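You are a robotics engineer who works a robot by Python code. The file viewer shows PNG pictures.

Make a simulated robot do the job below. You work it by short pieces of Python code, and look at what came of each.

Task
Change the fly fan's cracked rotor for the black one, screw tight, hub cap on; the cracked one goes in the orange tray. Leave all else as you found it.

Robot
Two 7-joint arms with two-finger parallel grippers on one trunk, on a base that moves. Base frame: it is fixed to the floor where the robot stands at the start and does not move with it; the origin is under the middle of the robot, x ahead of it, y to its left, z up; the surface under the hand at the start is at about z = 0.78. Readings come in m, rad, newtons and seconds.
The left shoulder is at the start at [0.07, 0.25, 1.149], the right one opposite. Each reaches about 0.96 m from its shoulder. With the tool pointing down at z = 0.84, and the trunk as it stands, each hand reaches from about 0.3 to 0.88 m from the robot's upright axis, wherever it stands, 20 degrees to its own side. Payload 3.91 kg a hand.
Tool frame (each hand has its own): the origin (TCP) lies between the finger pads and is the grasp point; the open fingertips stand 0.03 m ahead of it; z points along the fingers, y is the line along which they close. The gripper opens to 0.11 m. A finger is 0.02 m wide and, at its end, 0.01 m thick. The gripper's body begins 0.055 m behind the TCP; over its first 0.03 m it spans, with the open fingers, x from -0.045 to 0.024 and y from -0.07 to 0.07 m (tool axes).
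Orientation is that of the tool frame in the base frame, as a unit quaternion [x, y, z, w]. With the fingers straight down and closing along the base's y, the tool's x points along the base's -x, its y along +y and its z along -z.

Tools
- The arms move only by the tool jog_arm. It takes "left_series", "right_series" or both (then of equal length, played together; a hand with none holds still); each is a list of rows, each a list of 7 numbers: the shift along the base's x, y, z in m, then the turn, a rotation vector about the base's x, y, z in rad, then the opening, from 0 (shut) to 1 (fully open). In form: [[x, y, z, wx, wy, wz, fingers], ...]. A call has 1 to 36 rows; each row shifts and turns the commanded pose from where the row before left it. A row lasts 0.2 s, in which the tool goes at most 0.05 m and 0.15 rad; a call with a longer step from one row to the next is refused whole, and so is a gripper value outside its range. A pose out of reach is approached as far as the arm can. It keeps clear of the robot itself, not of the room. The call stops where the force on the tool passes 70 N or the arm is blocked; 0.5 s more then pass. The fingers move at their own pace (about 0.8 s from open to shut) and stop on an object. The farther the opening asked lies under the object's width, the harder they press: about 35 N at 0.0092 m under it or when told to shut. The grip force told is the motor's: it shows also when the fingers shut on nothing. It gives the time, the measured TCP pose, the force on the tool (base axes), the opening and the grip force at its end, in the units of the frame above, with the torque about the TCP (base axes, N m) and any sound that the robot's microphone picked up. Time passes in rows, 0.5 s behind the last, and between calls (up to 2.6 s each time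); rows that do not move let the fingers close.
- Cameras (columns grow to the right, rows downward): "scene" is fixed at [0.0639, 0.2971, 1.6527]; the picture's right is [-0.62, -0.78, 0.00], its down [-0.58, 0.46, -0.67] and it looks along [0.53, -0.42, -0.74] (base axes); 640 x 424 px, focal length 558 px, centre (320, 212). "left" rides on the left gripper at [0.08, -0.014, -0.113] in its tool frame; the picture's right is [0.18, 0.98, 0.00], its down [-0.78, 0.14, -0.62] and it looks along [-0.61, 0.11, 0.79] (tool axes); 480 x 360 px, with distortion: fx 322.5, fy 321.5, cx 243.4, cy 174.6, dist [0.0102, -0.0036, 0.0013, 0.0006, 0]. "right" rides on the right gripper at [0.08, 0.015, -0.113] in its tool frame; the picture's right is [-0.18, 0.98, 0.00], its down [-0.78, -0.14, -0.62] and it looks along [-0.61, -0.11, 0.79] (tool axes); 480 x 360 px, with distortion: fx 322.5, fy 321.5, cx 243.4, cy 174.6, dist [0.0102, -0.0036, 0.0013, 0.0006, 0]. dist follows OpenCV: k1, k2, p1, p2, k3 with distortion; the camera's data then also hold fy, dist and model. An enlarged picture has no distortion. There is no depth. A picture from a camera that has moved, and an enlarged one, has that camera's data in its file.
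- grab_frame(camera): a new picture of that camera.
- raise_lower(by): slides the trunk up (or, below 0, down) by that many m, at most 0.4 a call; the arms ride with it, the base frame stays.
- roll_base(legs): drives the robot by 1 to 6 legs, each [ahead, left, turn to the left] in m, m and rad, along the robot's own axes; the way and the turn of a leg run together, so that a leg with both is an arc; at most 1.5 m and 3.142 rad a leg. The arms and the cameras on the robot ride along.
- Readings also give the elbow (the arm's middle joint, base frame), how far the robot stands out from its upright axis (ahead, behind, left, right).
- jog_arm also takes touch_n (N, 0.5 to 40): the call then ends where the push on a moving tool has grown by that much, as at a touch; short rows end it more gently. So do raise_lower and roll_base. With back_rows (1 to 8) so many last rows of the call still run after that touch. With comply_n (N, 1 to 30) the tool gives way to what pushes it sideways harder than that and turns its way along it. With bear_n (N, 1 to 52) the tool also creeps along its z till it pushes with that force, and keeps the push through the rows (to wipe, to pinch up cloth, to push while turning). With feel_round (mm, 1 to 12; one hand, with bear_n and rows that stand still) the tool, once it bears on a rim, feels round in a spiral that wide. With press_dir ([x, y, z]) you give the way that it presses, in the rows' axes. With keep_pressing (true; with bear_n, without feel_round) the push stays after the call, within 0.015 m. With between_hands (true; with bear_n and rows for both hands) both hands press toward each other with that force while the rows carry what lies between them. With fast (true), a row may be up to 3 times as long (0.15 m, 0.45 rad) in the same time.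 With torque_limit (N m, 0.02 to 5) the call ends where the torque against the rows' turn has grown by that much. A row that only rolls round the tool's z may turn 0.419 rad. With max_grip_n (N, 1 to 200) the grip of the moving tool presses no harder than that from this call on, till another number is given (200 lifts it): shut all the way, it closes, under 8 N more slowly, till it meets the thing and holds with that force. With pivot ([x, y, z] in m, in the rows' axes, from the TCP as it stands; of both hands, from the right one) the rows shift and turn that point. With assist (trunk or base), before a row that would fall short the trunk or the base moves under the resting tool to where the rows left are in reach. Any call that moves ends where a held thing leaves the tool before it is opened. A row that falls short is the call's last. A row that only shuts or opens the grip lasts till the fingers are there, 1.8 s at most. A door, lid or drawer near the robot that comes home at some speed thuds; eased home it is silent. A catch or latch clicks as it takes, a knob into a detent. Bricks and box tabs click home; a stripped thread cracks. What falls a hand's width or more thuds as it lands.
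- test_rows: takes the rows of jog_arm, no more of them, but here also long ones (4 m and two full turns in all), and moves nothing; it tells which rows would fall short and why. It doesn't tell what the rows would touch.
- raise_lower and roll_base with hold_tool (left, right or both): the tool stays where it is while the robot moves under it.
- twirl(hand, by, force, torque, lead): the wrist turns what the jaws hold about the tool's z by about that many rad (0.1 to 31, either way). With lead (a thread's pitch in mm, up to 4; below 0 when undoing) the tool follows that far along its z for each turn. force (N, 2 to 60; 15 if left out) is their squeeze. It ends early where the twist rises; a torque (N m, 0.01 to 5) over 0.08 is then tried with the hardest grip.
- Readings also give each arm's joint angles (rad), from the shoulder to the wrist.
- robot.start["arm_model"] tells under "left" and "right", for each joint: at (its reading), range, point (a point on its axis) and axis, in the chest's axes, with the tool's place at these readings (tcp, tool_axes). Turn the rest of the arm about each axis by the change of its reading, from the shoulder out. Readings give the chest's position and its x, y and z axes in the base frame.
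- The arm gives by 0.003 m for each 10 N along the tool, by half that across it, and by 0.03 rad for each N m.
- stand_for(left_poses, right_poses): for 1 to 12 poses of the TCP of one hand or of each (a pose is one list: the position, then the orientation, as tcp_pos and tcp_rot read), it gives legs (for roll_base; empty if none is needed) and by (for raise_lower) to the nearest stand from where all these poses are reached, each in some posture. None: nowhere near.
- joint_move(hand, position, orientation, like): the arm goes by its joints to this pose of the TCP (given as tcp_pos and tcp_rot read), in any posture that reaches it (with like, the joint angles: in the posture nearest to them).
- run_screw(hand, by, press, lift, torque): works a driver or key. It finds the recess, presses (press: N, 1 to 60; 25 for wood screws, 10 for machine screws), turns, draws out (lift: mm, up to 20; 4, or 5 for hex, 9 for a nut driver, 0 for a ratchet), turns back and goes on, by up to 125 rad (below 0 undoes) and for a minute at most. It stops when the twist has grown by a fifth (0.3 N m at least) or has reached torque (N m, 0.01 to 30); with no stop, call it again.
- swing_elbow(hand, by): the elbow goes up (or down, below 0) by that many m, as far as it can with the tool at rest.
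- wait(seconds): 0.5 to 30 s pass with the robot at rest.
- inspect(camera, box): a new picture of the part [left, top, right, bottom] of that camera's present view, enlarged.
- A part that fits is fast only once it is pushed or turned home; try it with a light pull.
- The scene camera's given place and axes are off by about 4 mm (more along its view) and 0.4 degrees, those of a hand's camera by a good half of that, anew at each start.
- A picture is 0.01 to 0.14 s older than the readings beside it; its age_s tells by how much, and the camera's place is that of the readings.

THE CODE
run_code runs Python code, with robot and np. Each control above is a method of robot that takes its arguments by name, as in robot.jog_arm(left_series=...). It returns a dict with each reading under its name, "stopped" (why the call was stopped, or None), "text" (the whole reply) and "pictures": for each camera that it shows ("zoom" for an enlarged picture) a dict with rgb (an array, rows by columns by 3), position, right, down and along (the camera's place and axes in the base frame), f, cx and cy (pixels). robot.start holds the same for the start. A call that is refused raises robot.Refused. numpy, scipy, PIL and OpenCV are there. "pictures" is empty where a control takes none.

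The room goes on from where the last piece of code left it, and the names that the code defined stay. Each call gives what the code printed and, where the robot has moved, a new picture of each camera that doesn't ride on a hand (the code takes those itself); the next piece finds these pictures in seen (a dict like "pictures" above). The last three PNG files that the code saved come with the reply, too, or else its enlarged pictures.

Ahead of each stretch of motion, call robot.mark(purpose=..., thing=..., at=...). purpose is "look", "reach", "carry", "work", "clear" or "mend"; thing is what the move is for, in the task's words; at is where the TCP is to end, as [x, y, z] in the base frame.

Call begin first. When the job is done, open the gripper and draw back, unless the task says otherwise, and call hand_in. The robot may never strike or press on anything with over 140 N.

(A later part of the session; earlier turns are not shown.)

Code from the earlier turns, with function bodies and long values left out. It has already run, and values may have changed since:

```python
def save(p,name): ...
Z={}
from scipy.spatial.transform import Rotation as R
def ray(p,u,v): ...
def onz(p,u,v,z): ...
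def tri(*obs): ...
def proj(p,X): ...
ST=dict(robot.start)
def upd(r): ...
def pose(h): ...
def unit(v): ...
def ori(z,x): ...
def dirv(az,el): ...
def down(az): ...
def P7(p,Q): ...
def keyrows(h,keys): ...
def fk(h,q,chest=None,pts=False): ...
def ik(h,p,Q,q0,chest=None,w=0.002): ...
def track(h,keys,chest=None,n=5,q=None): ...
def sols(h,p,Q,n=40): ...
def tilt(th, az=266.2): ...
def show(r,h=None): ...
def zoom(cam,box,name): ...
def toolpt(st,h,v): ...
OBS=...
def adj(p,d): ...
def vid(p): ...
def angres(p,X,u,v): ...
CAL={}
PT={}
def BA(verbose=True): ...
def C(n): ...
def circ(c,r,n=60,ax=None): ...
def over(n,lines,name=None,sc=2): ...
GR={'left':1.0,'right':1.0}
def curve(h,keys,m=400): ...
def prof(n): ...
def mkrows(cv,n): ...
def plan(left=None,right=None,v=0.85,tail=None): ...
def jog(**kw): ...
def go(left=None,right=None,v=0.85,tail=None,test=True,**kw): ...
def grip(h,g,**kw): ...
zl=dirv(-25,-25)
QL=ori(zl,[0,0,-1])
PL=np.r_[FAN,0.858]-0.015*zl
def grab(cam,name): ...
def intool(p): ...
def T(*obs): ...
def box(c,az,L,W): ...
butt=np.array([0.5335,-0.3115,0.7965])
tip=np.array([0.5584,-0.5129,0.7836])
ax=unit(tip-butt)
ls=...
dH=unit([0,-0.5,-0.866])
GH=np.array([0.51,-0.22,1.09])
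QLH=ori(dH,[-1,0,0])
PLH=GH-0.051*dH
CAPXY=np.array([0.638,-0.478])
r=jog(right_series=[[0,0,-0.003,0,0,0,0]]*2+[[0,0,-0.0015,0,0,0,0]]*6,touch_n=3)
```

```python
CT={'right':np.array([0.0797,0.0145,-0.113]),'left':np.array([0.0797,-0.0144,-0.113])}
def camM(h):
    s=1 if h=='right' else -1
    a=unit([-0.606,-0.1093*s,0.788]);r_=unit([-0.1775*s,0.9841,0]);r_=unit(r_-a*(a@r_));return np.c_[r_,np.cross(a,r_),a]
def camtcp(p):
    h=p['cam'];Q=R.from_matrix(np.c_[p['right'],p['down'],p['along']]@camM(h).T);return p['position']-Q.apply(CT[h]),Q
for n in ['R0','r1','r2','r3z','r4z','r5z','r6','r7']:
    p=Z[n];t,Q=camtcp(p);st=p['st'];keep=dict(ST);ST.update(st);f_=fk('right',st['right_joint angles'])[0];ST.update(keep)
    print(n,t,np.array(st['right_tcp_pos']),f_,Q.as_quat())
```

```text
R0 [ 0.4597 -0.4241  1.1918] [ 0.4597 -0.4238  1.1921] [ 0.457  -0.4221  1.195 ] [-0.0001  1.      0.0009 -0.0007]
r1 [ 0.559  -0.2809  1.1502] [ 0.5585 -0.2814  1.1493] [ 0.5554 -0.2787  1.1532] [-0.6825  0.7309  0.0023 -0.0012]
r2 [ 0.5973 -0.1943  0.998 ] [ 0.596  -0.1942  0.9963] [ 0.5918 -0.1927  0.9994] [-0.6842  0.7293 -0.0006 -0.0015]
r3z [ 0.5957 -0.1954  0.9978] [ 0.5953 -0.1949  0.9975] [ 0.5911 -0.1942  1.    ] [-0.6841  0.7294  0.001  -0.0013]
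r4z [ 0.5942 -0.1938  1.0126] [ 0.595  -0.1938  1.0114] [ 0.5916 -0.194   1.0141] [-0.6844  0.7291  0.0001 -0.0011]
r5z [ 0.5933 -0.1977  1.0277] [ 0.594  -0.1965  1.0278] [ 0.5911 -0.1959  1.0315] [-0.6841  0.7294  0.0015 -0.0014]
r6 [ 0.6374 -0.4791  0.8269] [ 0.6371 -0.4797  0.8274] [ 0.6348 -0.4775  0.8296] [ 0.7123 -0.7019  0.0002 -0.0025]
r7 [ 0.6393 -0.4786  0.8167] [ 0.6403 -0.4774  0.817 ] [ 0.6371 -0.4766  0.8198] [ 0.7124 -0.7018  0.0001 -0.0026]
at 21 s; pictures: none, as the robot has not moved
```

```python
CAPPOSE=(np.array([0.6399,-0.478,0.8168]),pose('right')[1])
OBS['tip']+=[('r7tip',274,77),('r6',407,18)]
OBS['blackend']=[('sdrv',413,182),('rdrv',71,155)]
OBS['D'].append(('s7',355,123));OBS['pin-'].append(('s7',362,164))
BA(False);print(PT['tip'])
# shaft line from planes of several views
def plane(n,a,b):
    o,d1=ray(C(n),*a);_,d2=ray(C(n),*b);nn=unit(np.cross(d1,d2));return nn,nn@o
pls=[plane('r7',(419,30),(416,195)),plane('r6',(406,25),(406,190)),plane('sdrv',(424,174),(322,251)),plane('rdrv',(55,158),(183,125))]
for y in (-0.51,-0.41,-0.39,-0.31):
    A=np.array([[n[0],n[2]] for n,c in pls]);b_=np.array([c-n[1]*y for n,c in pls]);s=np.linalg.lstsq(A,b_,rcond=None)[0];print(y,s,A@s-b_)
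```

```text
scene [-0.0002 -0.0018  0.0084  0.0015 -0.0042  0.0028]
left [ 0.0021 -0.0001  0.0015 -0.0017  0.0016  0.0006]
right [-0.0005 -0.0022  0.002  -0.003  -0.0091  0.001 ]
('left', 0.0) [ 0.      0.0001  0.     -0.0003  0.0001  0.0001]
('left', 6.3) [ 0.  0.  0. -0.  0.  0.]
('right', 0.0) [-0.      0.0002 -0.     -0.0005 -0.      0.0004]
('right', 6.3) [-0.0005  0.0002  0.     -0.0005 -0.001  -0.0005]
('right', 10.4) [ 0.0006 -0.0002  0.      0.0002  0.0005  0.0003]
('right', 19.5) [-0.0001  0.      0.     -0.     -0.0001 -0.    ]
('right', 21.5) [ 0.0001 -0.     -0.0001  0.0001  0.0002  0.0001]
fing [ 0.1 -0.2  0.4  0.1 -0.7 -0.6 -0.6 -0.2  0.3 -0.3  0.3  0.3 -0.  -0.5 -0.3 -0.   0.9 -0.1  0.1  0.4 -0.8 -0.4  1.  -0.4 -0.7  0.4 -0.9 -0.6] cost 13.891691660284302
[ 0.5606 -0.5141  0.781 ]
-0.51 [0.5601 0.7807] [-0.0002  0.0001 -0.0005  0.0005]
-0.41 [0.55   0.7894] [ 0.     -0.     -0.0002  0.0002]
-0.39 [0.548  0.7912] [ 0.     -0.0001 -0.0001  0.0001]
-0.31 [0.5399 0.7981] [ 0.0002 -0.0001  0.0001 -0.0002]
at 21 s; pictures: none, as the robot has not moved
```

```python
G0=np.array([0.548,-0.392,0.791]);d0=unit([0.0202,-0.2,-0.0174]);QD=tilt(12,275.8);zD=QD.as_matrix()[:,2];PD=G0-0.0222*zD
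robot.mark(purpose='clear',thing='hub cap',at=[0.638,-0.478,0.86])
r=jog(right_series=[[0,0,0,0,0,0,.35]])
robot.mark(purpose='reach',thing='screwdriver',at=PD.tolist())
r=go(right=[([0.632,-0.474,0.862],down(272),.35),(PD-0.05*zD,QD,.5),(PD,QD,.5)],v=0.7)
grab('right','r8');zoom('right',[150,0,350,210],'r8z');zoom('scene',[390,140,496,240],'s8');
```

```text
stopped: None clock 24.9
  right [0.551, -0.3983, 0.8149] [0.737, -0.668, -0.075, -0.068] F [0.9, 0.4, -0.1] M [0.0, 0.03, 0.0] open 0.0539 grip 0.0 
    q [1.438, 1.162, -1.778, 1.719, 1.656, -1.164, -1.161] elb [0.2445, -0.608, 1.1206]
   right joints allow a turn about the tool's z of [4.189, -1.745]
at 25 s; pictures: scene, r8.png, r8z.png, s8.png
```

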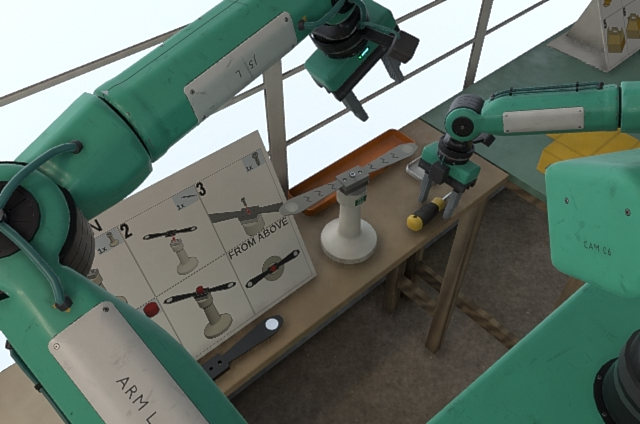

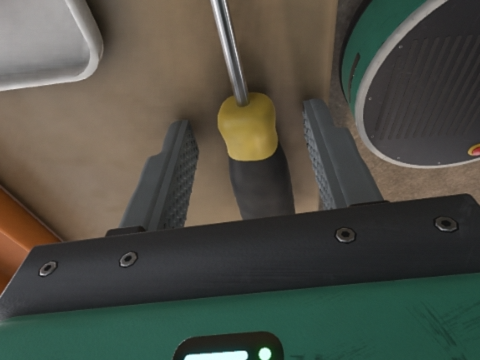

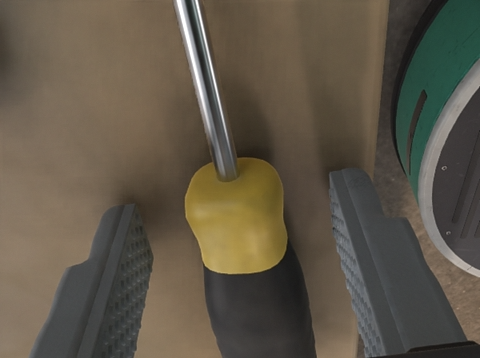

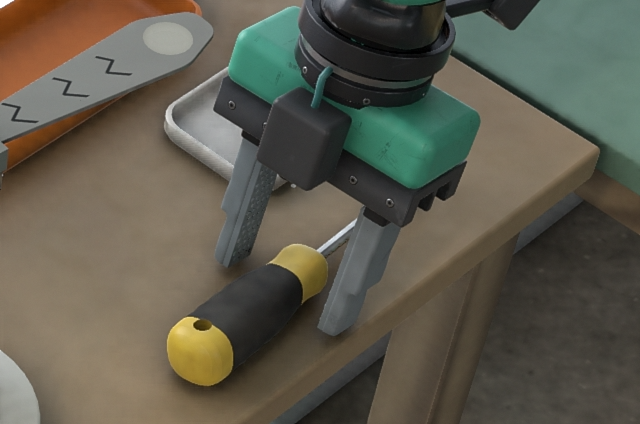

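```python
EST={}
def est(h):
    p=robot.grab_frame(camera=h)['pictures'][h];p['cam']=h;t,Q=camtcp(p)
    t0=np.array(ST[h+'_tcp_pos']);Q0=R.from_quat(ST[h+'_tcp_rot'])
    return (t+t0)/2,R.from_rotvec(0.5*(Q*Q0.inv()).as_rotvec())*Q0
def pose(h):
    k=(h,ST['clock'])
    if k not in EST: EST[k]=est(h)
    return EST[k][0].copy(),EST[k][1]
d=PD-pose('right')[0];print(d)
r=jog(right_series=[[*d,0,0,0,0.4],[0,0,0,0,0,0,0],[0,0,0,0,0,0,0]],max_grip_n=200);show(r,'right')
DRVPOSE=pose('right')
zoom('right',[150,0,350,210],'r9z');zoom('scene',[390,140,496,240],'s9');
```

```text
[-0.002   0.002  -0.0022]
stopped: None clock 25.9
  right [0.5476, -0.3961, 0.8121] [0.737, -0.668, -0.075, -0.068] F [1.2, 0.0, 0.3] M [0.04, -0.03, -0.02] open 0.0271 grip 35.1 
    q [1.435, 1.164, -1.778, 1.724, 1.655, -1.159, -1.155] elb [0.2451, -0.6104, 1.1179]
   left_mean force [-0.31, -0.12, -0.1]
   right_mean force [0.78, -0.41, 0.45]
   right joints allow a turn about the tool's z of [4.189, -1.745]
at 26 s; pictures: scene, r9z.png, s9.png
```

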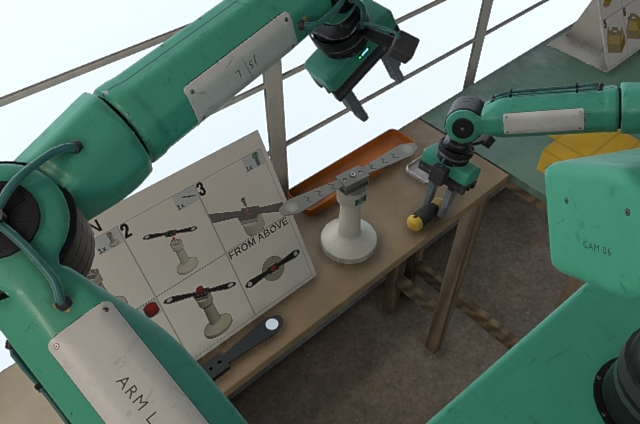

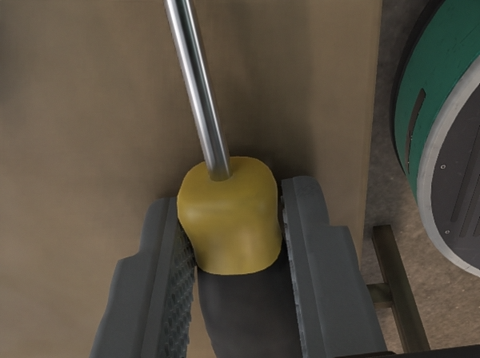

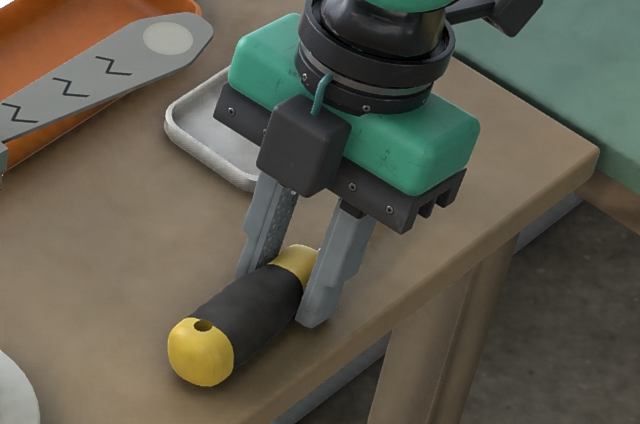

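```python
pD,QDm=DRVPOSE
dT=QDm.inv().apply(d0);gT=QDm.inv().apply(G0-pD);gT[1]=0;dT[1]=0;dT=unit(dT);print(dT,gT)
QRH=R.align_vectors([dH,[-1,0,0]],[dT,[0,1,0]])[0];PRH=GH-QRH.apply(gT);print(PRH,QRH.as_matrix())
def mid(Qa,Qb,s): return R.from_rotvec(s*(Qb*Qa.inv()).as_rotvec())*Qa
robot.mark(purpose='carry',thing='screwdriver',at=PRH.tolist())
r=go(right=[(pD+[-0.005,0,0.05],mid(QDm,QRH,0.05),0),([0.515,-0.375,1.01],mid(QDm,QRH,0.6),0),(PRH,QRH,0)])
grab('left','l10');grab('right','r10');zoom('scene',[320,50,520,200],'s10');
```

```text
[ 0.9933  0.     -0.1159] [-0.0001  0.      0.0219]
[ 0.51   -0.2402  1.0986] [[ 0.     -1.     -0.    ]
 [-0.3963 -0.      0.9181]
 [-0.9181 -0.     -0.3963]]
stopped: None clock 29.1
  right [0.5097, -0.238, 1.0976] [0.593, -0.589, -0.387, -0.389] F [0.3, 0.0, -1.1] M [-0.02, 0.02, 0.0] open 0.0267 grip 35.1 
    q [1.56, 1.274, -1.487, 1.951, 2.616, -0.995, -1.196] elb [0.2025, -0.6241, 1.1503]
   right joints allow a turn about the tool's z of [4.363, -1.92]
at 29 s; pictures: scene, l10.png, r10.png, s10.png
```

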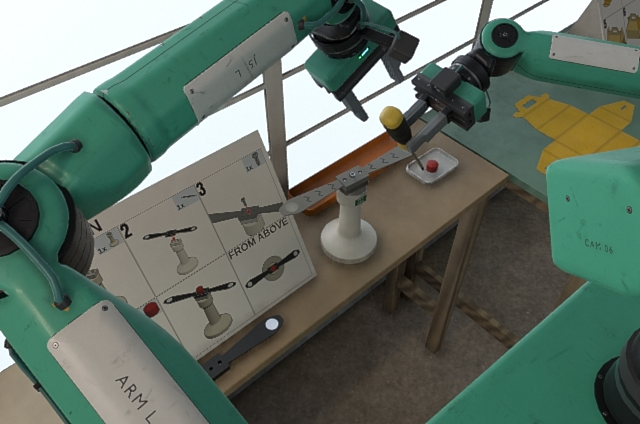

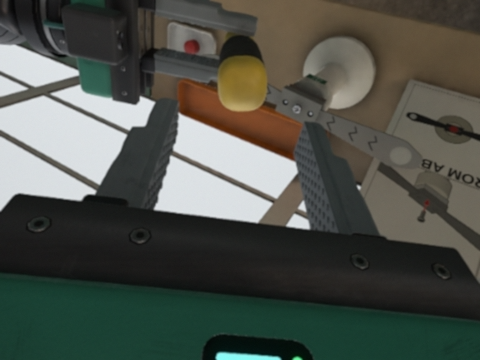

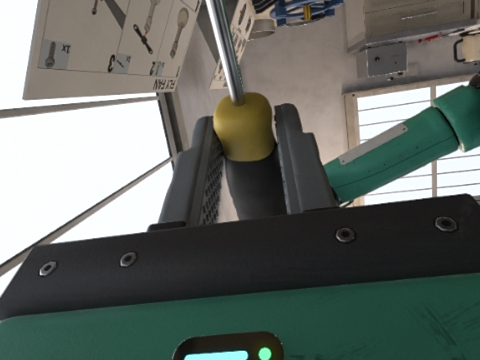

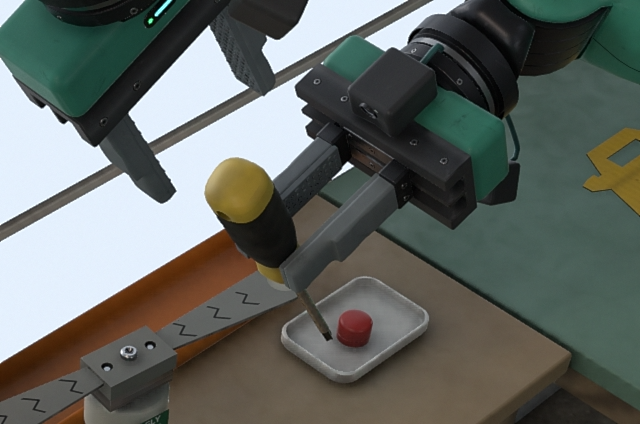

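```python
zoom('left',[200,20,360,140],'l10z');zoom('scene',[365,95,475,175],'s10z');zoom('right',[150,0,350,210],'r10z')
p,Q=pose('right');g=p+Q.apply(gT);d=Q.apply(dT)
def drv(g,d): return [np.array([g-0.081*d,g+0.122*d])]+[circ(g+d*(s-0.081),r_,ax=d) for s,r_ in [(0.017,0.017),(0.05,0.017),(0.095,0.0145)]]
over('l10z',drv(g,d));over('s10z',drv(g,d));save(Z['r10z'],'r10zz.png');print(g,d)
```

```text
[ 0.5097 -0.2175  1.0895] [ 0.0057 -0.5011 -0.8654]
at 29 s; pictures: l10z_o.png, s10z_o.png, r10zz.png
```

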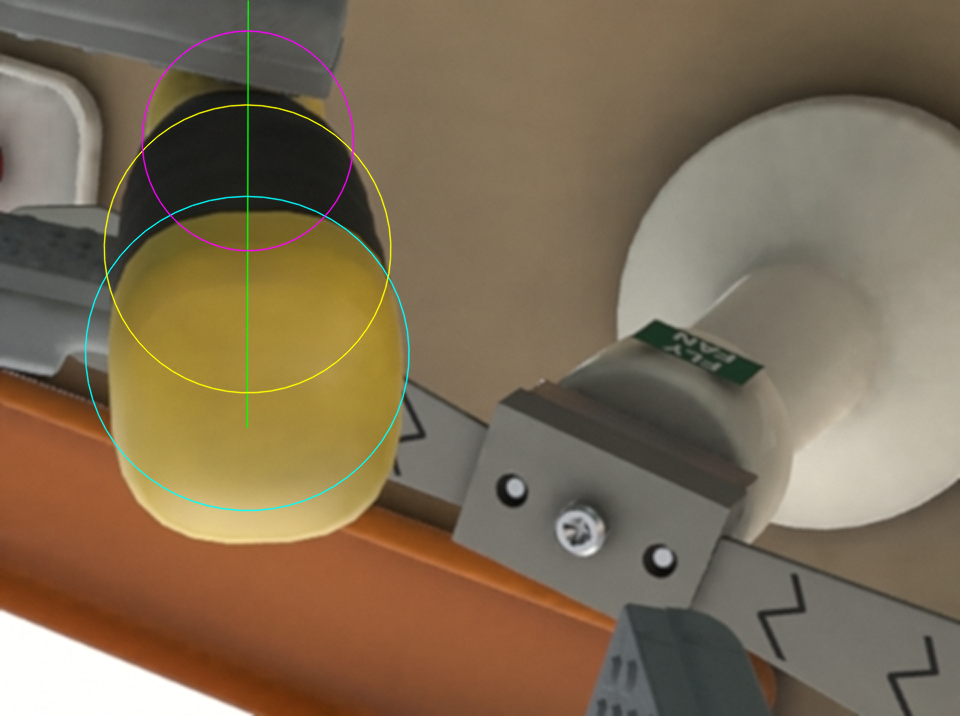

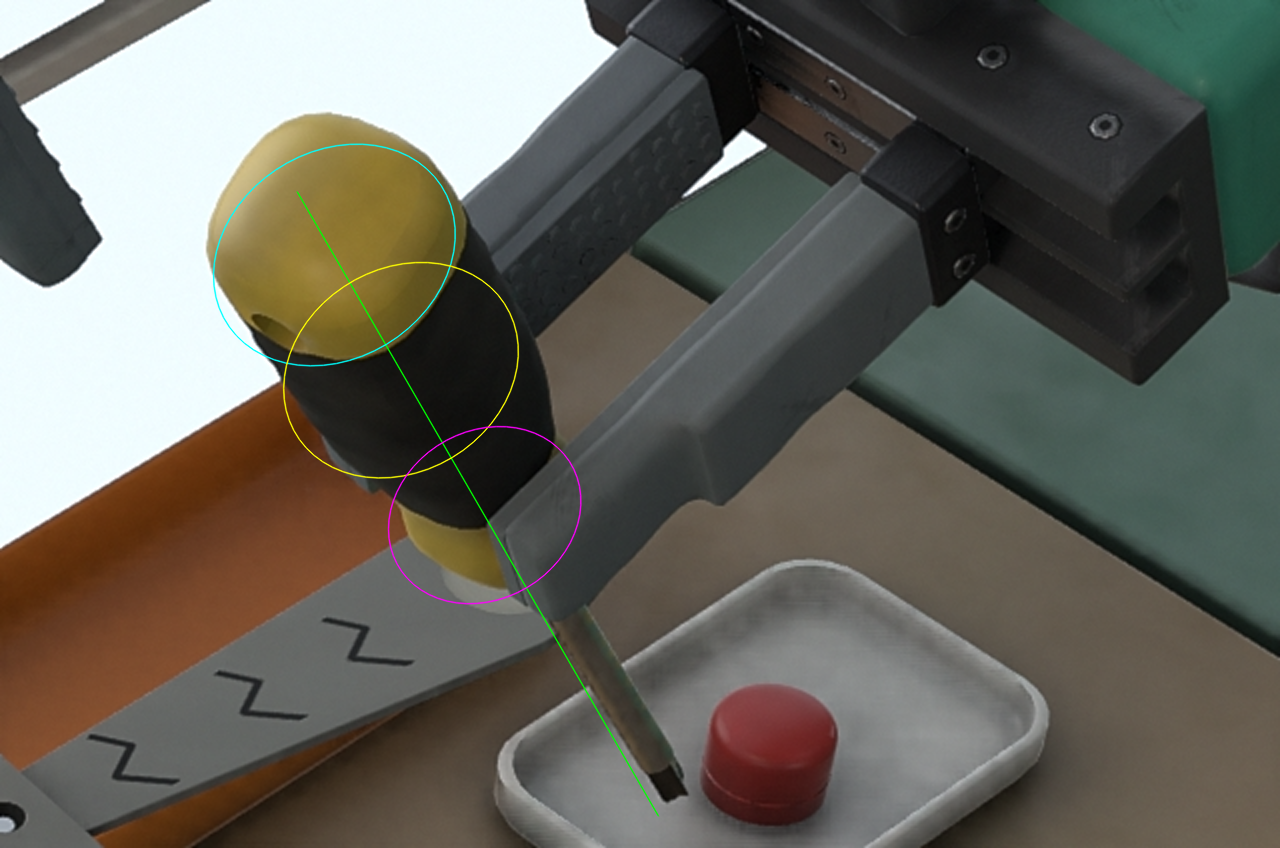

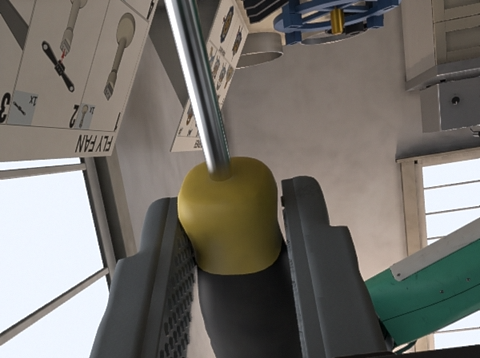

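```python
OBS['A'].append(('l10z',250,201));OBS['B'].append(('l10z',365,256));OBS['D'].append(('l10z',226,270));OBS['pin-'].append(('l10z',256,245))
OBS['pin+']=[('l10z',330,280),('s7',269,211)];OBS['screw']=[('l10z',288.5,266),('s7',317,176)]
OBS['k1+']=[('l10z',401,304),('s7',204,241),('r2z',265,328)];OBS['k2+']=[('l10z',381,306),('s7',193,261),('r2z',295,349)]
BA(False);print({k:PT[k] for k in ['A','B','C','D','pin-','pin+','screw','tip']})
def fingers(h,op=None):
    p,Q=pose(h);w=(ST[h+'_opening'] if op is None else op)/2
    return [p+Q.apply([[.01,s*w,-.03],[.01,s*w,.03],[-.01,s*w,.03],[-.01,s*w,-.03]]) for s in(1,-1)]
zoom('scene',[330,70,470,175],'s10y')
over('l10z',drv(g,d)+fingers('right'));over('s10y',drv(g,d)+fingers('right')+fingers('left'));over('r10z',drv(g,d)+fingers('right'))
```

```text
scene [-0.0004 -0.0018  0.0092  0.0015 -0.0041  0.0025]
left [ 0.0023  0.0001  0.0018  0.      0.0002 -0.0002]
right [-0.0005 -0.0022  0.0021 -0.0033 -0.0089  0.0011]
('left', 0.0) [ 0.0001  0.0001  0.     -0.0005  0.0002  0.0002]
('left', 6.3) [ 0.0001  0.      0.     -0.0001  0.0003  0.    ]
('left', 29.1) [-0.0002 -0.0002 -0.      0.0007 -0.0007 -0.0002]
('right', 0.0) [ 0.      0.0002 -0.     -0.0005  0.      0.0004]
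('right', 6.3) [-0.0005  0.0002  0.     -0.0005 -0.0011 -0.0005]
('right', 10.4) [ 0.0006 -0.0002  0.      0.0002  0.0004  0.0004]
('right', 19.5) [-0.0001  0.      0.     -0.     -0.0001 -0.    ]
('right', 21.5) [ 0.0001 -0.     -0.0001  0.0001  0.0002  0.0001]
fing [ 0.2 -0.3  0.5  0.1 -0.7 -0.6 -0.6 -0.3  0.3 -0.2  0.3  0.4  0.2 -0.3 -0.1  0.2  1.1 -0.1  0.3  0.3 -0.5 -0.4  0.8 -0.4 -0.8  0.3 -1.  -0.6] cost 38.90025619215258
{'A': array([ 0.5774, -0.2194,  0.9619]), 'B': array([ 0.5806, -0.1677,  0.962 ]), 'C': array([ 0.6123, -0.1699,  0.9621]), 'D': array([ 0.6085, -0.2216,  0.962 ]), 'pin-': array([ 0.5937, -0.2116,  0.9619]), 'pin+': array([ 0.5959, -0.1777,  0.9615]), 'screw': array([ 0.5946, -0.1947,  0.9664]), 'tip': array([ 0.5608, -0.5141,  0.7812])}
at 29 s; pictures: l10z_o.png, s10y_o.png, r10z_o.png
```

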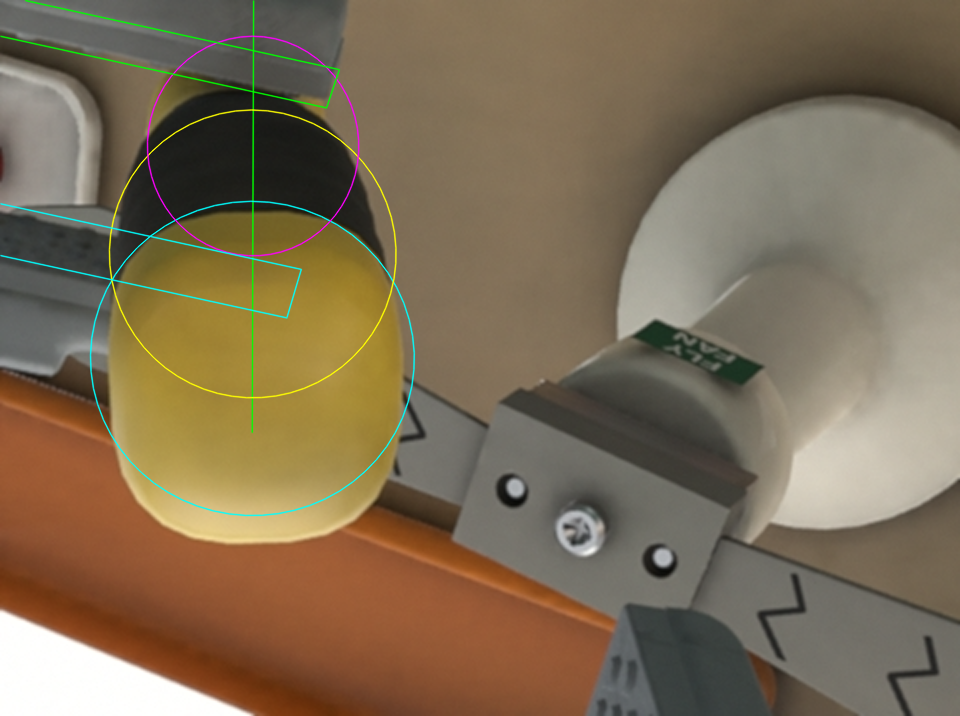

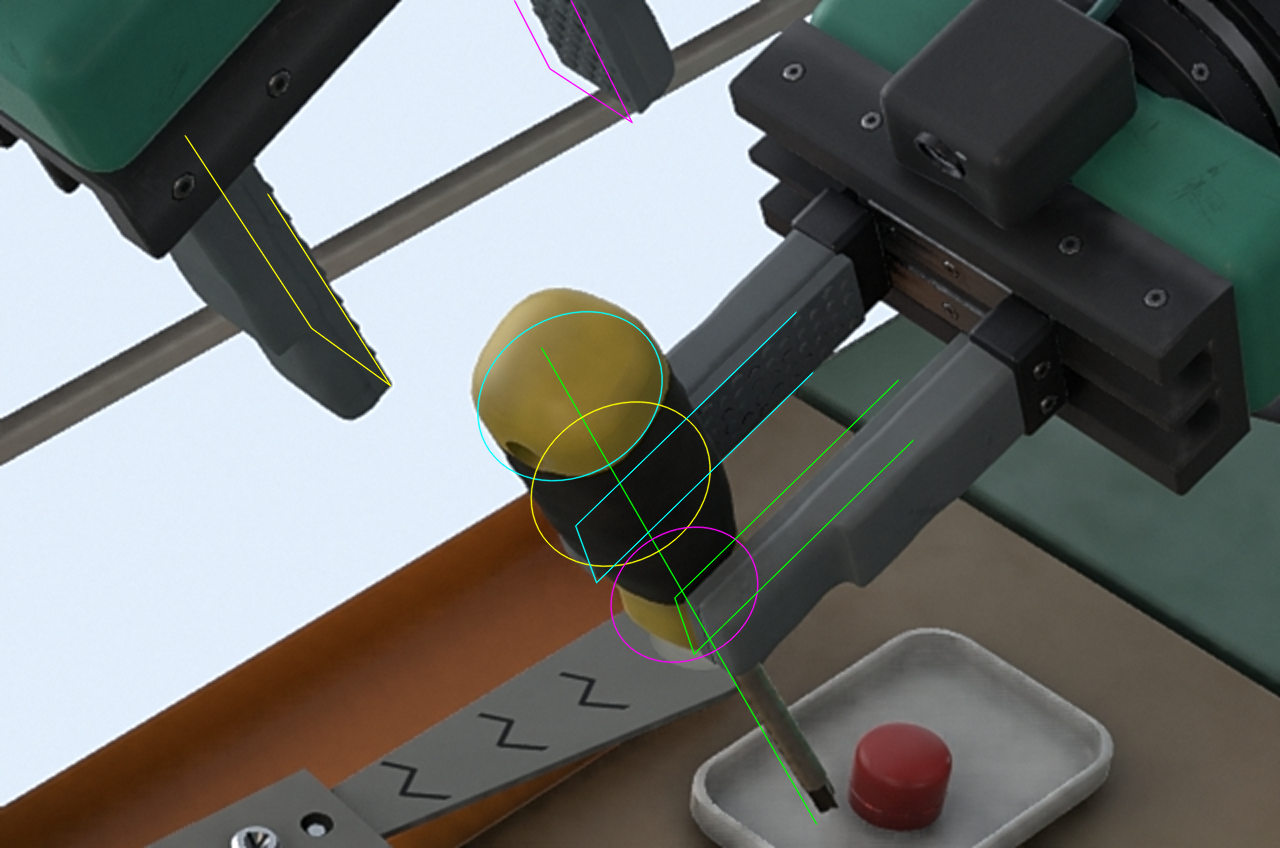

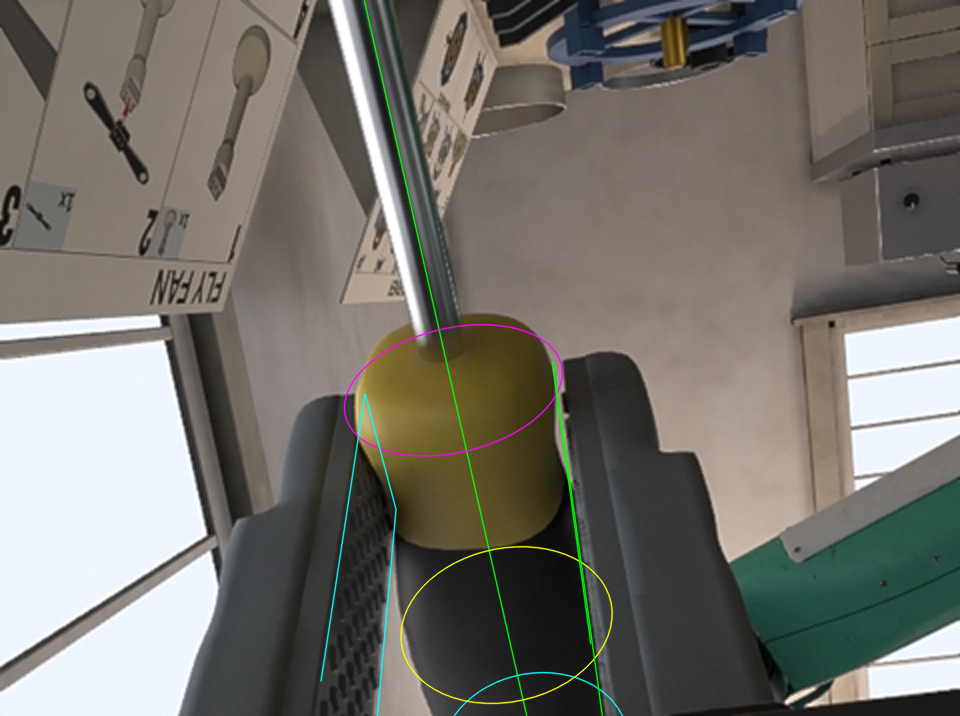

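```python
SCREW=PT['screw'].copy()
QLH=ori(d,pose('right')[1].as_matrix()[:,1]);PLH=g-0.052*d
robot.mark(purpose='reach',thing='screwdriver',at=PLH.tolist())
r=go(left=[(PLH-0.06*d,QLH,.5),(PLH,QLH,.42)],v=0.6)
zoom('right',[180,90,330,230],'r11z');zoom('left',[150,20,350,230],'l11z');zoom('scene',[330,70,470,175],'s11')
over('r11z',drv(g,d)[:1]+fingers('left'));over('l11z',drv(g,d)[:1]+fingers('left'));print(pose('left')[0],PLH)
```

```text
stopped: None clock 30.6
  left [0.5077, -0.1911, 1.1348] [0.0, 0.966, -0.26, 0.006] F [0.2, -0.7, -0.3] M [0.0, -0.01, 0.01] open 0.0476 grip 0.0 
    q [1.899, 0.106, -1.562, 1.578, -1.208, 1.086, -1.669] elb [0.4477, 0.276, 1.2811]
   left joints allow a turn about the tool's z of [1.396, -5.76]
[ 0.5079 -0.1917  1.1332] [ 0.5094 -0.1914  1.1345]
at 31 s; pictures: scene, s11.png, r11z_o.png, l11z_o.png
```

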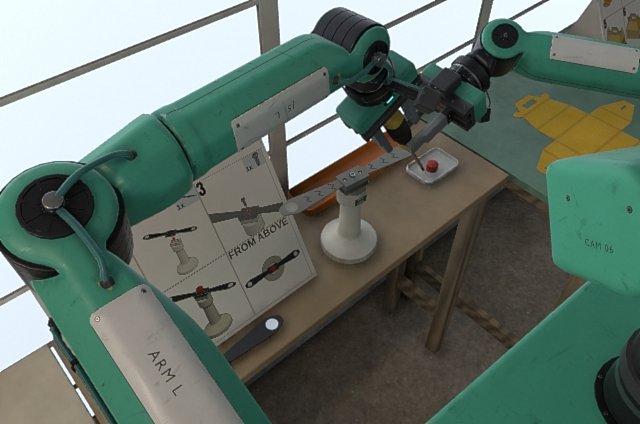

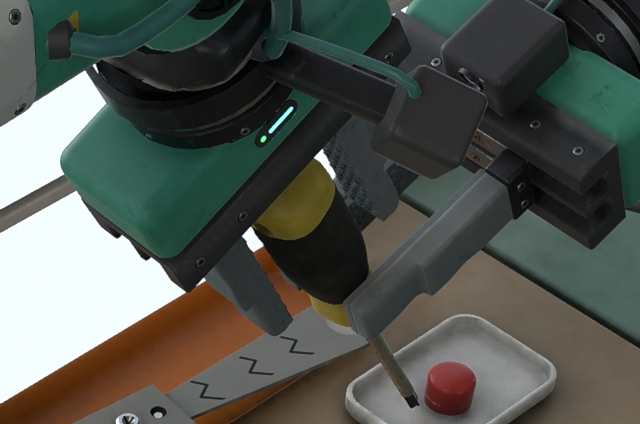

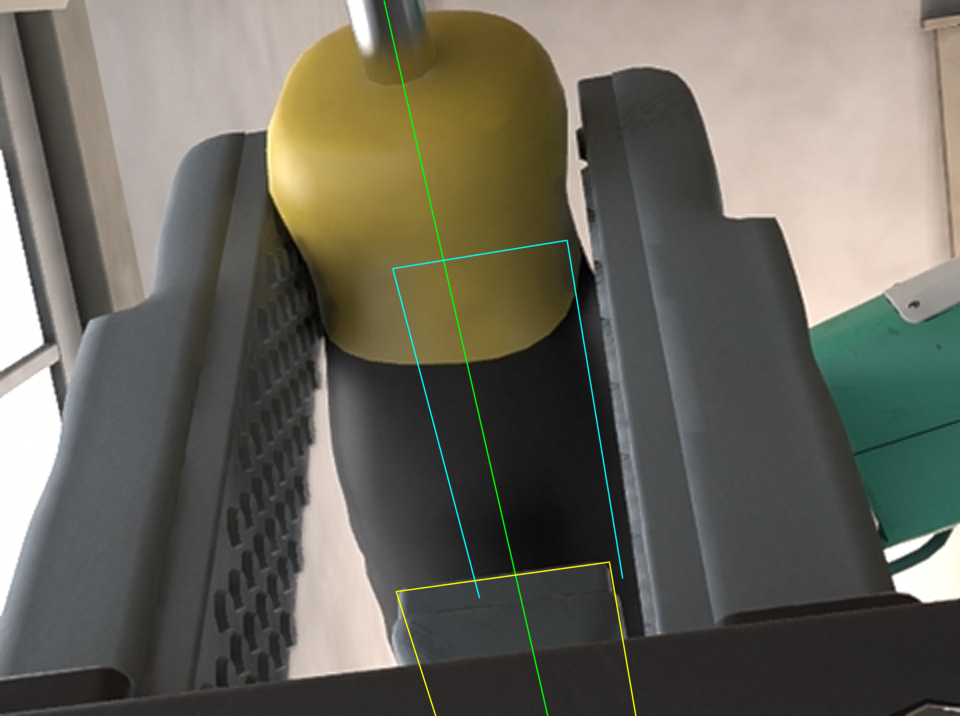

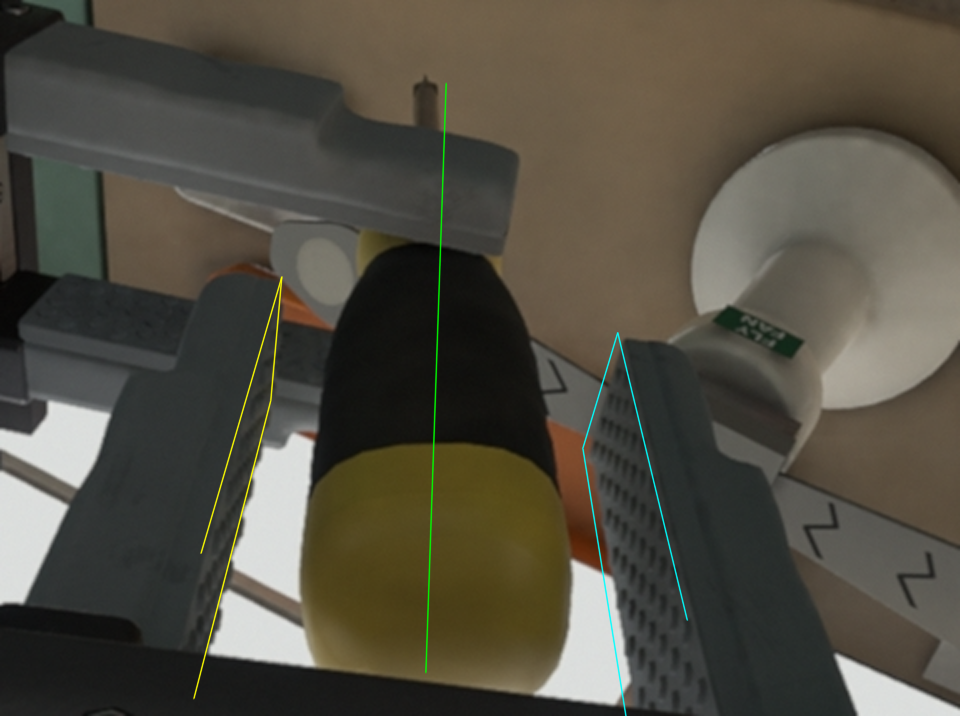

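```python
r=jog(left_series=[[0.0014,-0.0005,0.0003,-0.024,0,0,0.35],[0,0,0,0,0,0,0],[0,0,0,0,0,0,0]],max_grip_n=200);show(r)
HO_L=pose('left');HO_R=pose('right')
r=jog(right_series=[[0,0,0,0,0,0,0.5]]);show(r)
zoom('left',[150,20,350,230],'l12z');zoom('left',[200,15,280,75],'l12t');zoom('scene',[365,105,471,175],'s12');grab('right','r12');
```

```text
stopped: None clock 31.4
  left [0.5085, -0.1913, 1.1344] [0.0, 0.963, -0.271, 0.003] F [-2.8, -0.5, 0.4] M [0.14, 0.0, -0.11] open 0.029 grip 35.4 
    q [1.89, 0.112, -1.555, 1.578, -1.208, 1.073, -1.677] elb [0.45, 0.2762, 1.2746]
  right [0.5108, -0.2387, 1.097] [0.593, -0.591, -0.387, -0.387] F [2.3, 0.0, -0.1] M [-0.13, 0.04, -0.04] open 0.0267 grip 35.0 
    q [1.564, 1.272, -1.489, 1.953, 2.611, -0.993, -1.187] elb [0.2025, -0.6241, 1.1503]
   left_mean force [-2.62, 0.32, -0.12]
   right_mean force [1.97, -0.49, -0.2]
   left joints allow a turn about the tool's z of [1.396, -5.76]
stopped: None clock 32.1
  left [0.5099, -0.1918, 1.1344] [-0.002, 0.963, -0.271, 0.003] F [1.7, 0.0, 0.3] M [0.04, 0.0, 0.02] open 0.029 grip 35.1 
    q [1.888, 0.113, -1.555, 1.578, -1.21, 1.07, -1.676] elb [0.4491, 0.2754, 1.275]
  right [0.5082, -0.2388, 1.0973] [0.592, -0.589, -0.388, -0.391] F [0.9, 0.6, -0.8] M [-0.03, 0.02, 0.01] open 0.0549 grip 0.0 
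    q [1.559, 1.276, -1.485, 1.957, 2.618, -0.988, -1.197] elb [0.2071, -0.6263, 1.1509]
   left_mean force [-0.83, -0.11, 0.13]
   right_mean force [0.95, 0.08, 0.0]
   right joints allow a turn about the tool's z of [4.363, -1.92]
at 32 s; pictures: scene, l12t.png, s12.png, r12.png
```

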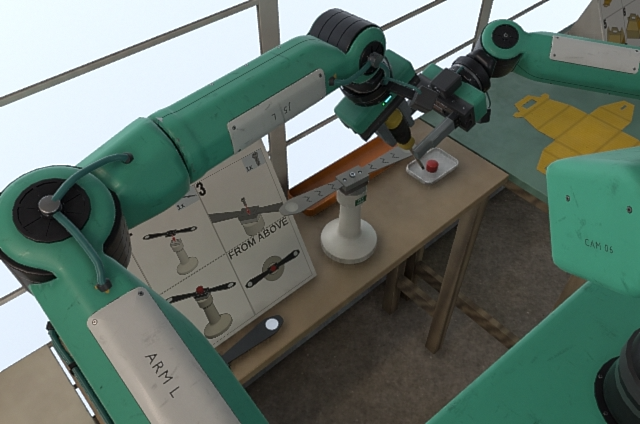

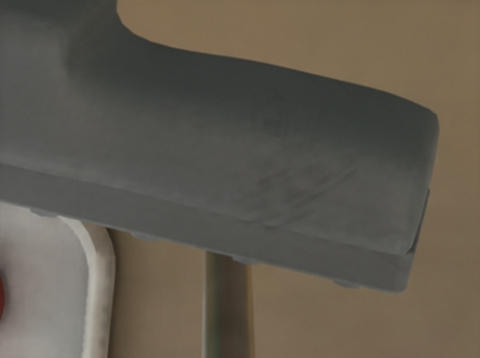

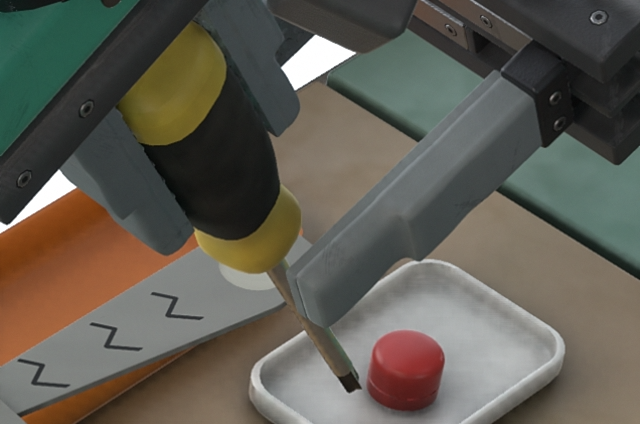

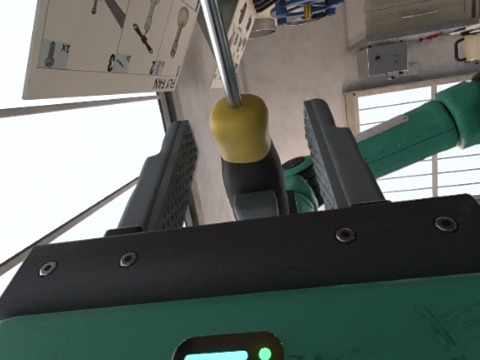

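```python
def sim(h,rows):
    p,Q=pose(h);out=[(p.copy(),Q,GR[h])]
    for r_ in rows: p=p+r_[:3];Q=R.from_rotvec(r_[3:6])*Q;out.append((p.copy(),Q,r_[6]))
    return out
def boxdist(P,lo,hi): return np.linalg.norm(np.maximum(0,np.maximum(np.array(lo)-P,P-np.array(hi))),axis=1)
def handdist(P,p,Q,g):
    L=Q.inv().apply(P-p);w=max(g*0.055,0.0)
    return np.min([boxdist(L,[-.01,w,-.055],[.01,w+.016,.03]),boxdist(L,[-.01,-w-.016,-.055],[.01,-w,.03]),boxdist(L,[-.026,-.07,-.125],[.026,.07,-.055]),boxdist(L,[-.048,-.022,-.115],[-.02,.022,-.06]),boxdist(L,[-.05,-.05,-.24],[.05,.05,-.125]),boxdist(L,[.03,-.04,-.15],[.11,.04,-.10])],0)
SS=np.linspace(-0.03,0.173,30);RR=np.where(SS<0.073,0.017,0.003)
def clr(rows):
    Ls=sim('left',rows.get('left_series',[]));Rs=sim('right',rows.get('right_series',[]));n=max(len(Ls),len(Rs))
    return np.round([np.min(handdist(Ls[min(i,len(Ls)-1)][0]+np.outer(SS,Ls[min(i,len(Ls)-1)][1].as_matrix()[:,2]),*Rs[min(i,len(Rs)-1)])-RR) for i in range(n)],3)
AZ=266.3;HUBC=np.array([0.5947,-0.1947,0.962])
QH=tilt(42,AZ);zH=QH.as_matrix()[:,2];PH=HUBC+0.005*dirv(AZ,0)+[0,0,-0.005]-0.03*zH
pR,QR=pose('right');zR=QR.as_matrix()[:,2];pL,QL_=pose('left')
KL=[([0.525,-0.175,1.165],mid(QL_,down(180),0.75),0),([0.5946,-0.1947,1.17],down(180),0)]
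KR=[(pR-0.05*zR+[0.003,0,-0.012],mid(QR,QH,0.15),.5),(PH-0.05*zH,QH,.5),(PH,QH,.45)]
rows=plan(KL,KR,0.7);print(clr(rows),robot.test_rows(**rows)['text'])
```

```text
[0.009 0.011 0.037 0.035 0.042 0.039 0.035 0.02  0.024 0.027] every row is in reach
at 32 s; pictures: scene
```

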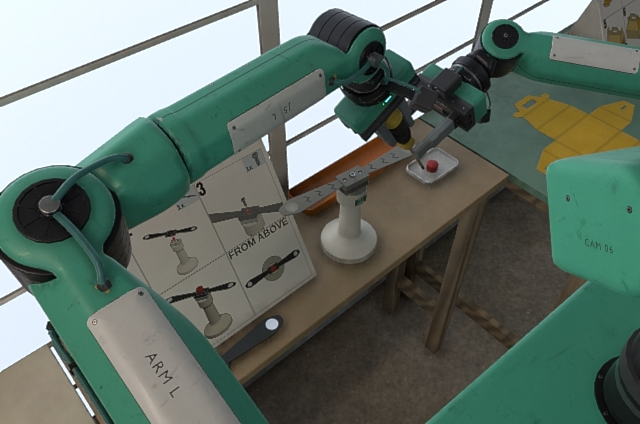

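```python
robot.mark(purpose='reach',thing='screw (driver in left hand; right hand steadies the cracked rotor)',at=[0.5946,-0.1947,1.146])
r=go(KL,KR,v=0.6)
print(pose('right')[0],PH,pose('left')[0])
grab('right','r13');zoom('right',[170,90,330,220],'r13z');zoom('left',[200,5,300,80],'l13z');zoom('scene',[300,140,406,210],'s13');
```

```text
stopped: None clock 34.4
  left [0.5941, -0.1938, 1.1726] [0.0, 1.0, -0.001, 0.002] F [-0.7, 0.3, -0.4] M [0.0, -0.03, 0.0] open 0.029 grip 34.7 
    q [2.021, -0.248, -1.67, 0.874, -1.105, 1.684, -2.012] elb [0.4161, 0.1303, 1.3125]
  right [0.5931, -0.2204, 0.9806] [-0.638, 0.682, 0.246, 0.26] F [0.1, -0.5, -0.4] M [-0.01, 0.05, 0.02] open 0.0511 grip 0.0 
    q [1.595, 1.019, -1.658, 1.768, 2.142, -1.005, -0.944] elb [0.2967, -0.5783, 1.1521]
   left joints allow a turn about the tool's z of [0.873, -3.665]
   right joints allow a turn about the tool's z of [4.363, -2.094]
[ 0.5938 -0.22    0.9809] [ 0.5931 -0.2197  0.9793] [ 0.5945 -0.1944  1.1717]
at 34 s; pictures: scene, r13z.png, l13z.png, s13.png
```

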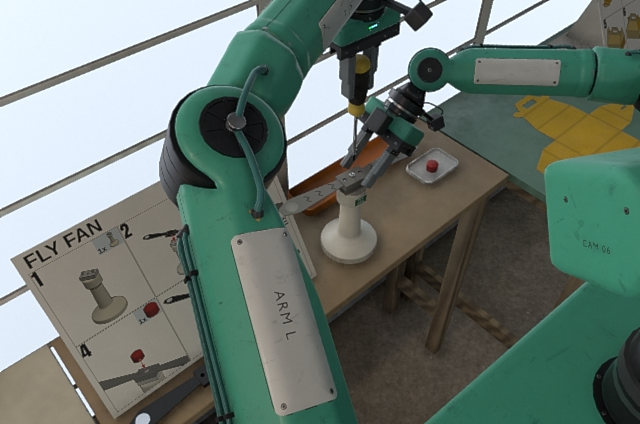

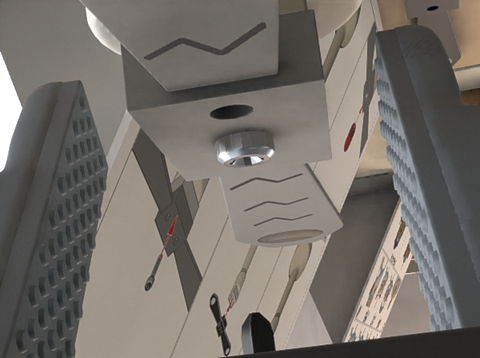

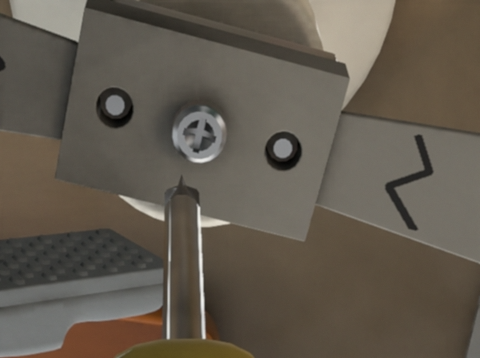

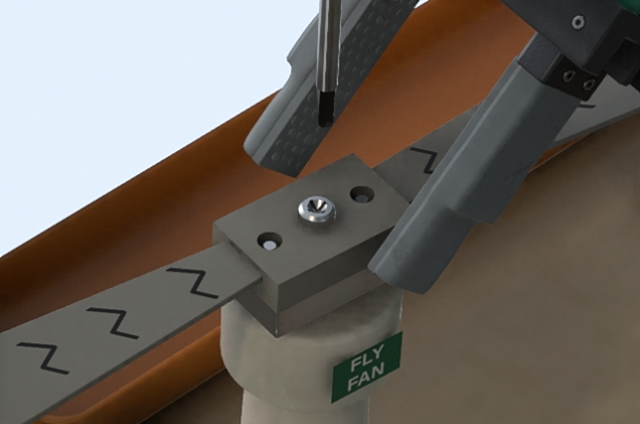

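```python
def CTool(n):  # camera in its own tool's frame, free of reading noise
    p=dict(Z[n]);h=p['cam'];M=camM(h);p['position']=CT[h];p['right'],p['down'],p['along']=M.T;return adj(p,CAL[h])
def rel(X0,obs):  # obs: (pic, pixel of known point X0, pixel of the point sought)
    o=[]
    for n,a,b in obs:
        c=C(n);o0,d0_=ray(c,*a);c['position']=X0-d0_*((X0-o0)@d0_);o.append((c,*b))
    return tri(*o)
print(T(('r13z',246,157),('l13z',198,136),('s13',316,206)),SCREW)
tp,e=rel(SCREW,[('r13z',(246,157),(254,312)),('l13z',(198,136),(182,178))]);print(tp,e,tp-SCREW)
tp3,e=rel(SCREW,[('r13z',(246,157),(254,312)),('l13z',(198,136),(182,178)),('s13',(316,206),(326,127))]);print(tp3,e,tp3-SCREW)
pL,QL_=pose('left');print('tip in left tool',QL_.inv().apply(tp-pL))
c=CTool('l13z');o,dd=ray(c,182,178);print('tip ray',[o+dd*(z-o[2])/dd[2] for z in (0.17,0.174)]);o,dd=ray(c,185,338);print(o+dd*(0.075-o[2])/dd[2])
pR,QR=pose('right')
for nm,uv in dict(A=(325,80),D=(128,111),B=(331,160),C=(187,181)).items():
    o,dd=ray(CTool('r13z'),*uv);X=QR.inv().apply(PT[nm]-pR);print(nm,X,o+dd*((X-o)@dd))
```

```text
(array([ 0.5952, -0.1947,  0.9667]), [0.0003, 0.0006, 0.0005]) [ 0.5946 -0.1947  0.9664]
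[ 0.5957 -0.1974  0.995 ] [0.0008, 0.0008] [ 0.0011 -0.0027  0.0286]
[ 0.5956 -0.1976  0.9951] [0.0008, 0.0008, 0.0002] [ 0.001  -0.0029  0.0286]
tip in left tool [-0.0007 -0.0027  0.1767]
tip ray [array([ 0.0006, -0.0025,  0.17  ]), array([-0.0005, -0.0024,  0.174 ])]
[ 0.0083 -0.0021  0.075 ]
A [0.0131 0.0163 0.0138] [0.0121 0.0168 0.0132]
D [ 0.013  -0.0149  0.0136] [ 0.0122 -0.0147  0.0132]
B [-0.0255  0.0165  0.0484] [-0.0263  0.0167  0.0478]
C [-0.0255 -0.0153  0.0481] [-0.0262 -0.0145  0.0478]
at 34 s; pictures: none, as the robot has not moved
```

```python
r=jog(left_series=[[-0.0006,0.0016,-0.009,0,0,0,0],[-0.0004,0.0012,-0.009,0,0,0,0],[0,0,-0.0046,0,0,0,0],[0]*7],
      right_series=[[-0.0011,0,-0.0008,0,0,0,0.38],[0]*7,[0]*7,[0]*7]);show(r)
zoom('right',[200,110,280,170],'r14z');zoom('left',[200,5,280,65],'l14z');zoom('scene',[300,140,406,210],'s14');
```

```text
stopped: None clock 35.4
  left [0.5948, -0.1906, 1.1493] [0.0, 1.0, -0.001, 0.003] F [-0.2, 0.0, -1.2] M [-0.02, 0.03, 0.01] open 0.029 grip 35.3 
    q [1.991, -0.227, -1.684, 0.932, -1.122, 1.646, -1.988] elb [0.4221, 0.1404, 1.3005]
  right [0.5936, -0.2205, 0.982] [-0.637, 0.682, 0.247, 0.262] F [-0.6, -0.1, 2.1] M [0.03, -0.02, 0.03] open 0.0315 grip 35.3 
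    q [1.59, 1.021, -1.656, 1.768, 2.145, -1.004, -0.951] elb [0.2945, -0.5798, 1.1491]
   left joints allow a turn about the tool's z of [1.047, -3.84]
   right joints allow a turn about the tool's z of [4.363, -2.094]
at 35 s; pictures: scene, r14z.png, l14z.png, s14.png
```

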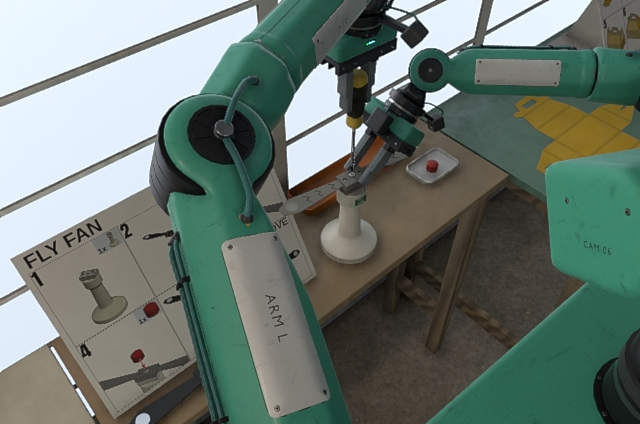

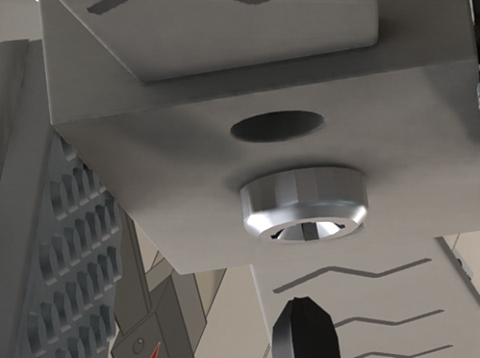

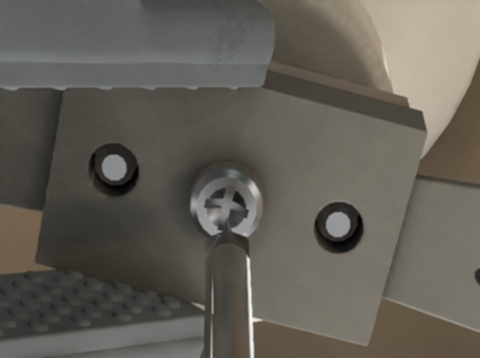

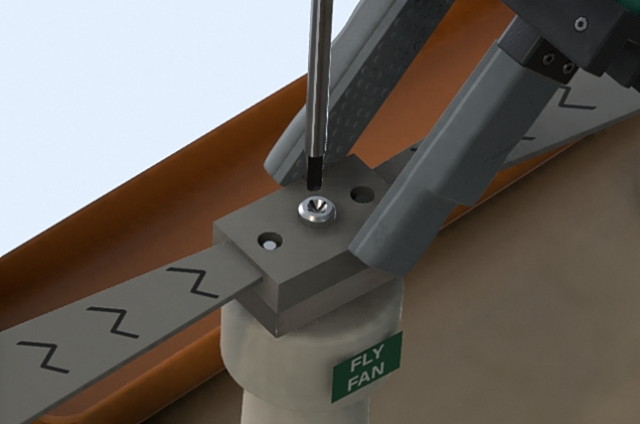

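```python
tp,e=rel(SCREW,[('r14z',(308,230),(301,297)),('l14z',(226,206),(227,222))]);print(tp-SCREW,e)
tp,e=rel(SCREW,[('r14z',(308,230),(301,297)),('l14z',(226,206),(227,222)),('s14',(316,206),(314,191))]);print(tp-SCREW,e)
print(T(('r14z',308,230),('l14z',226,206),('s14',316,206)))
print('head dia',128/Z['r14z']['f']*((SCREW-C('r14z')['position'])@Z['r14z']['along']))
```

```text
[0.001  0.0003 0.0055] [0.0004, 0.0004]
[0.001  0.0003 0.0055] [0.0004, 0.0003, 0.0001]
(array([ 0.5947, -0.1938,  0.967 ]), [0.0002, 0.0006, 0.0005])
head dia 0.010902824071835912
at 35 s; pictures: none, as the robot has not moved
```

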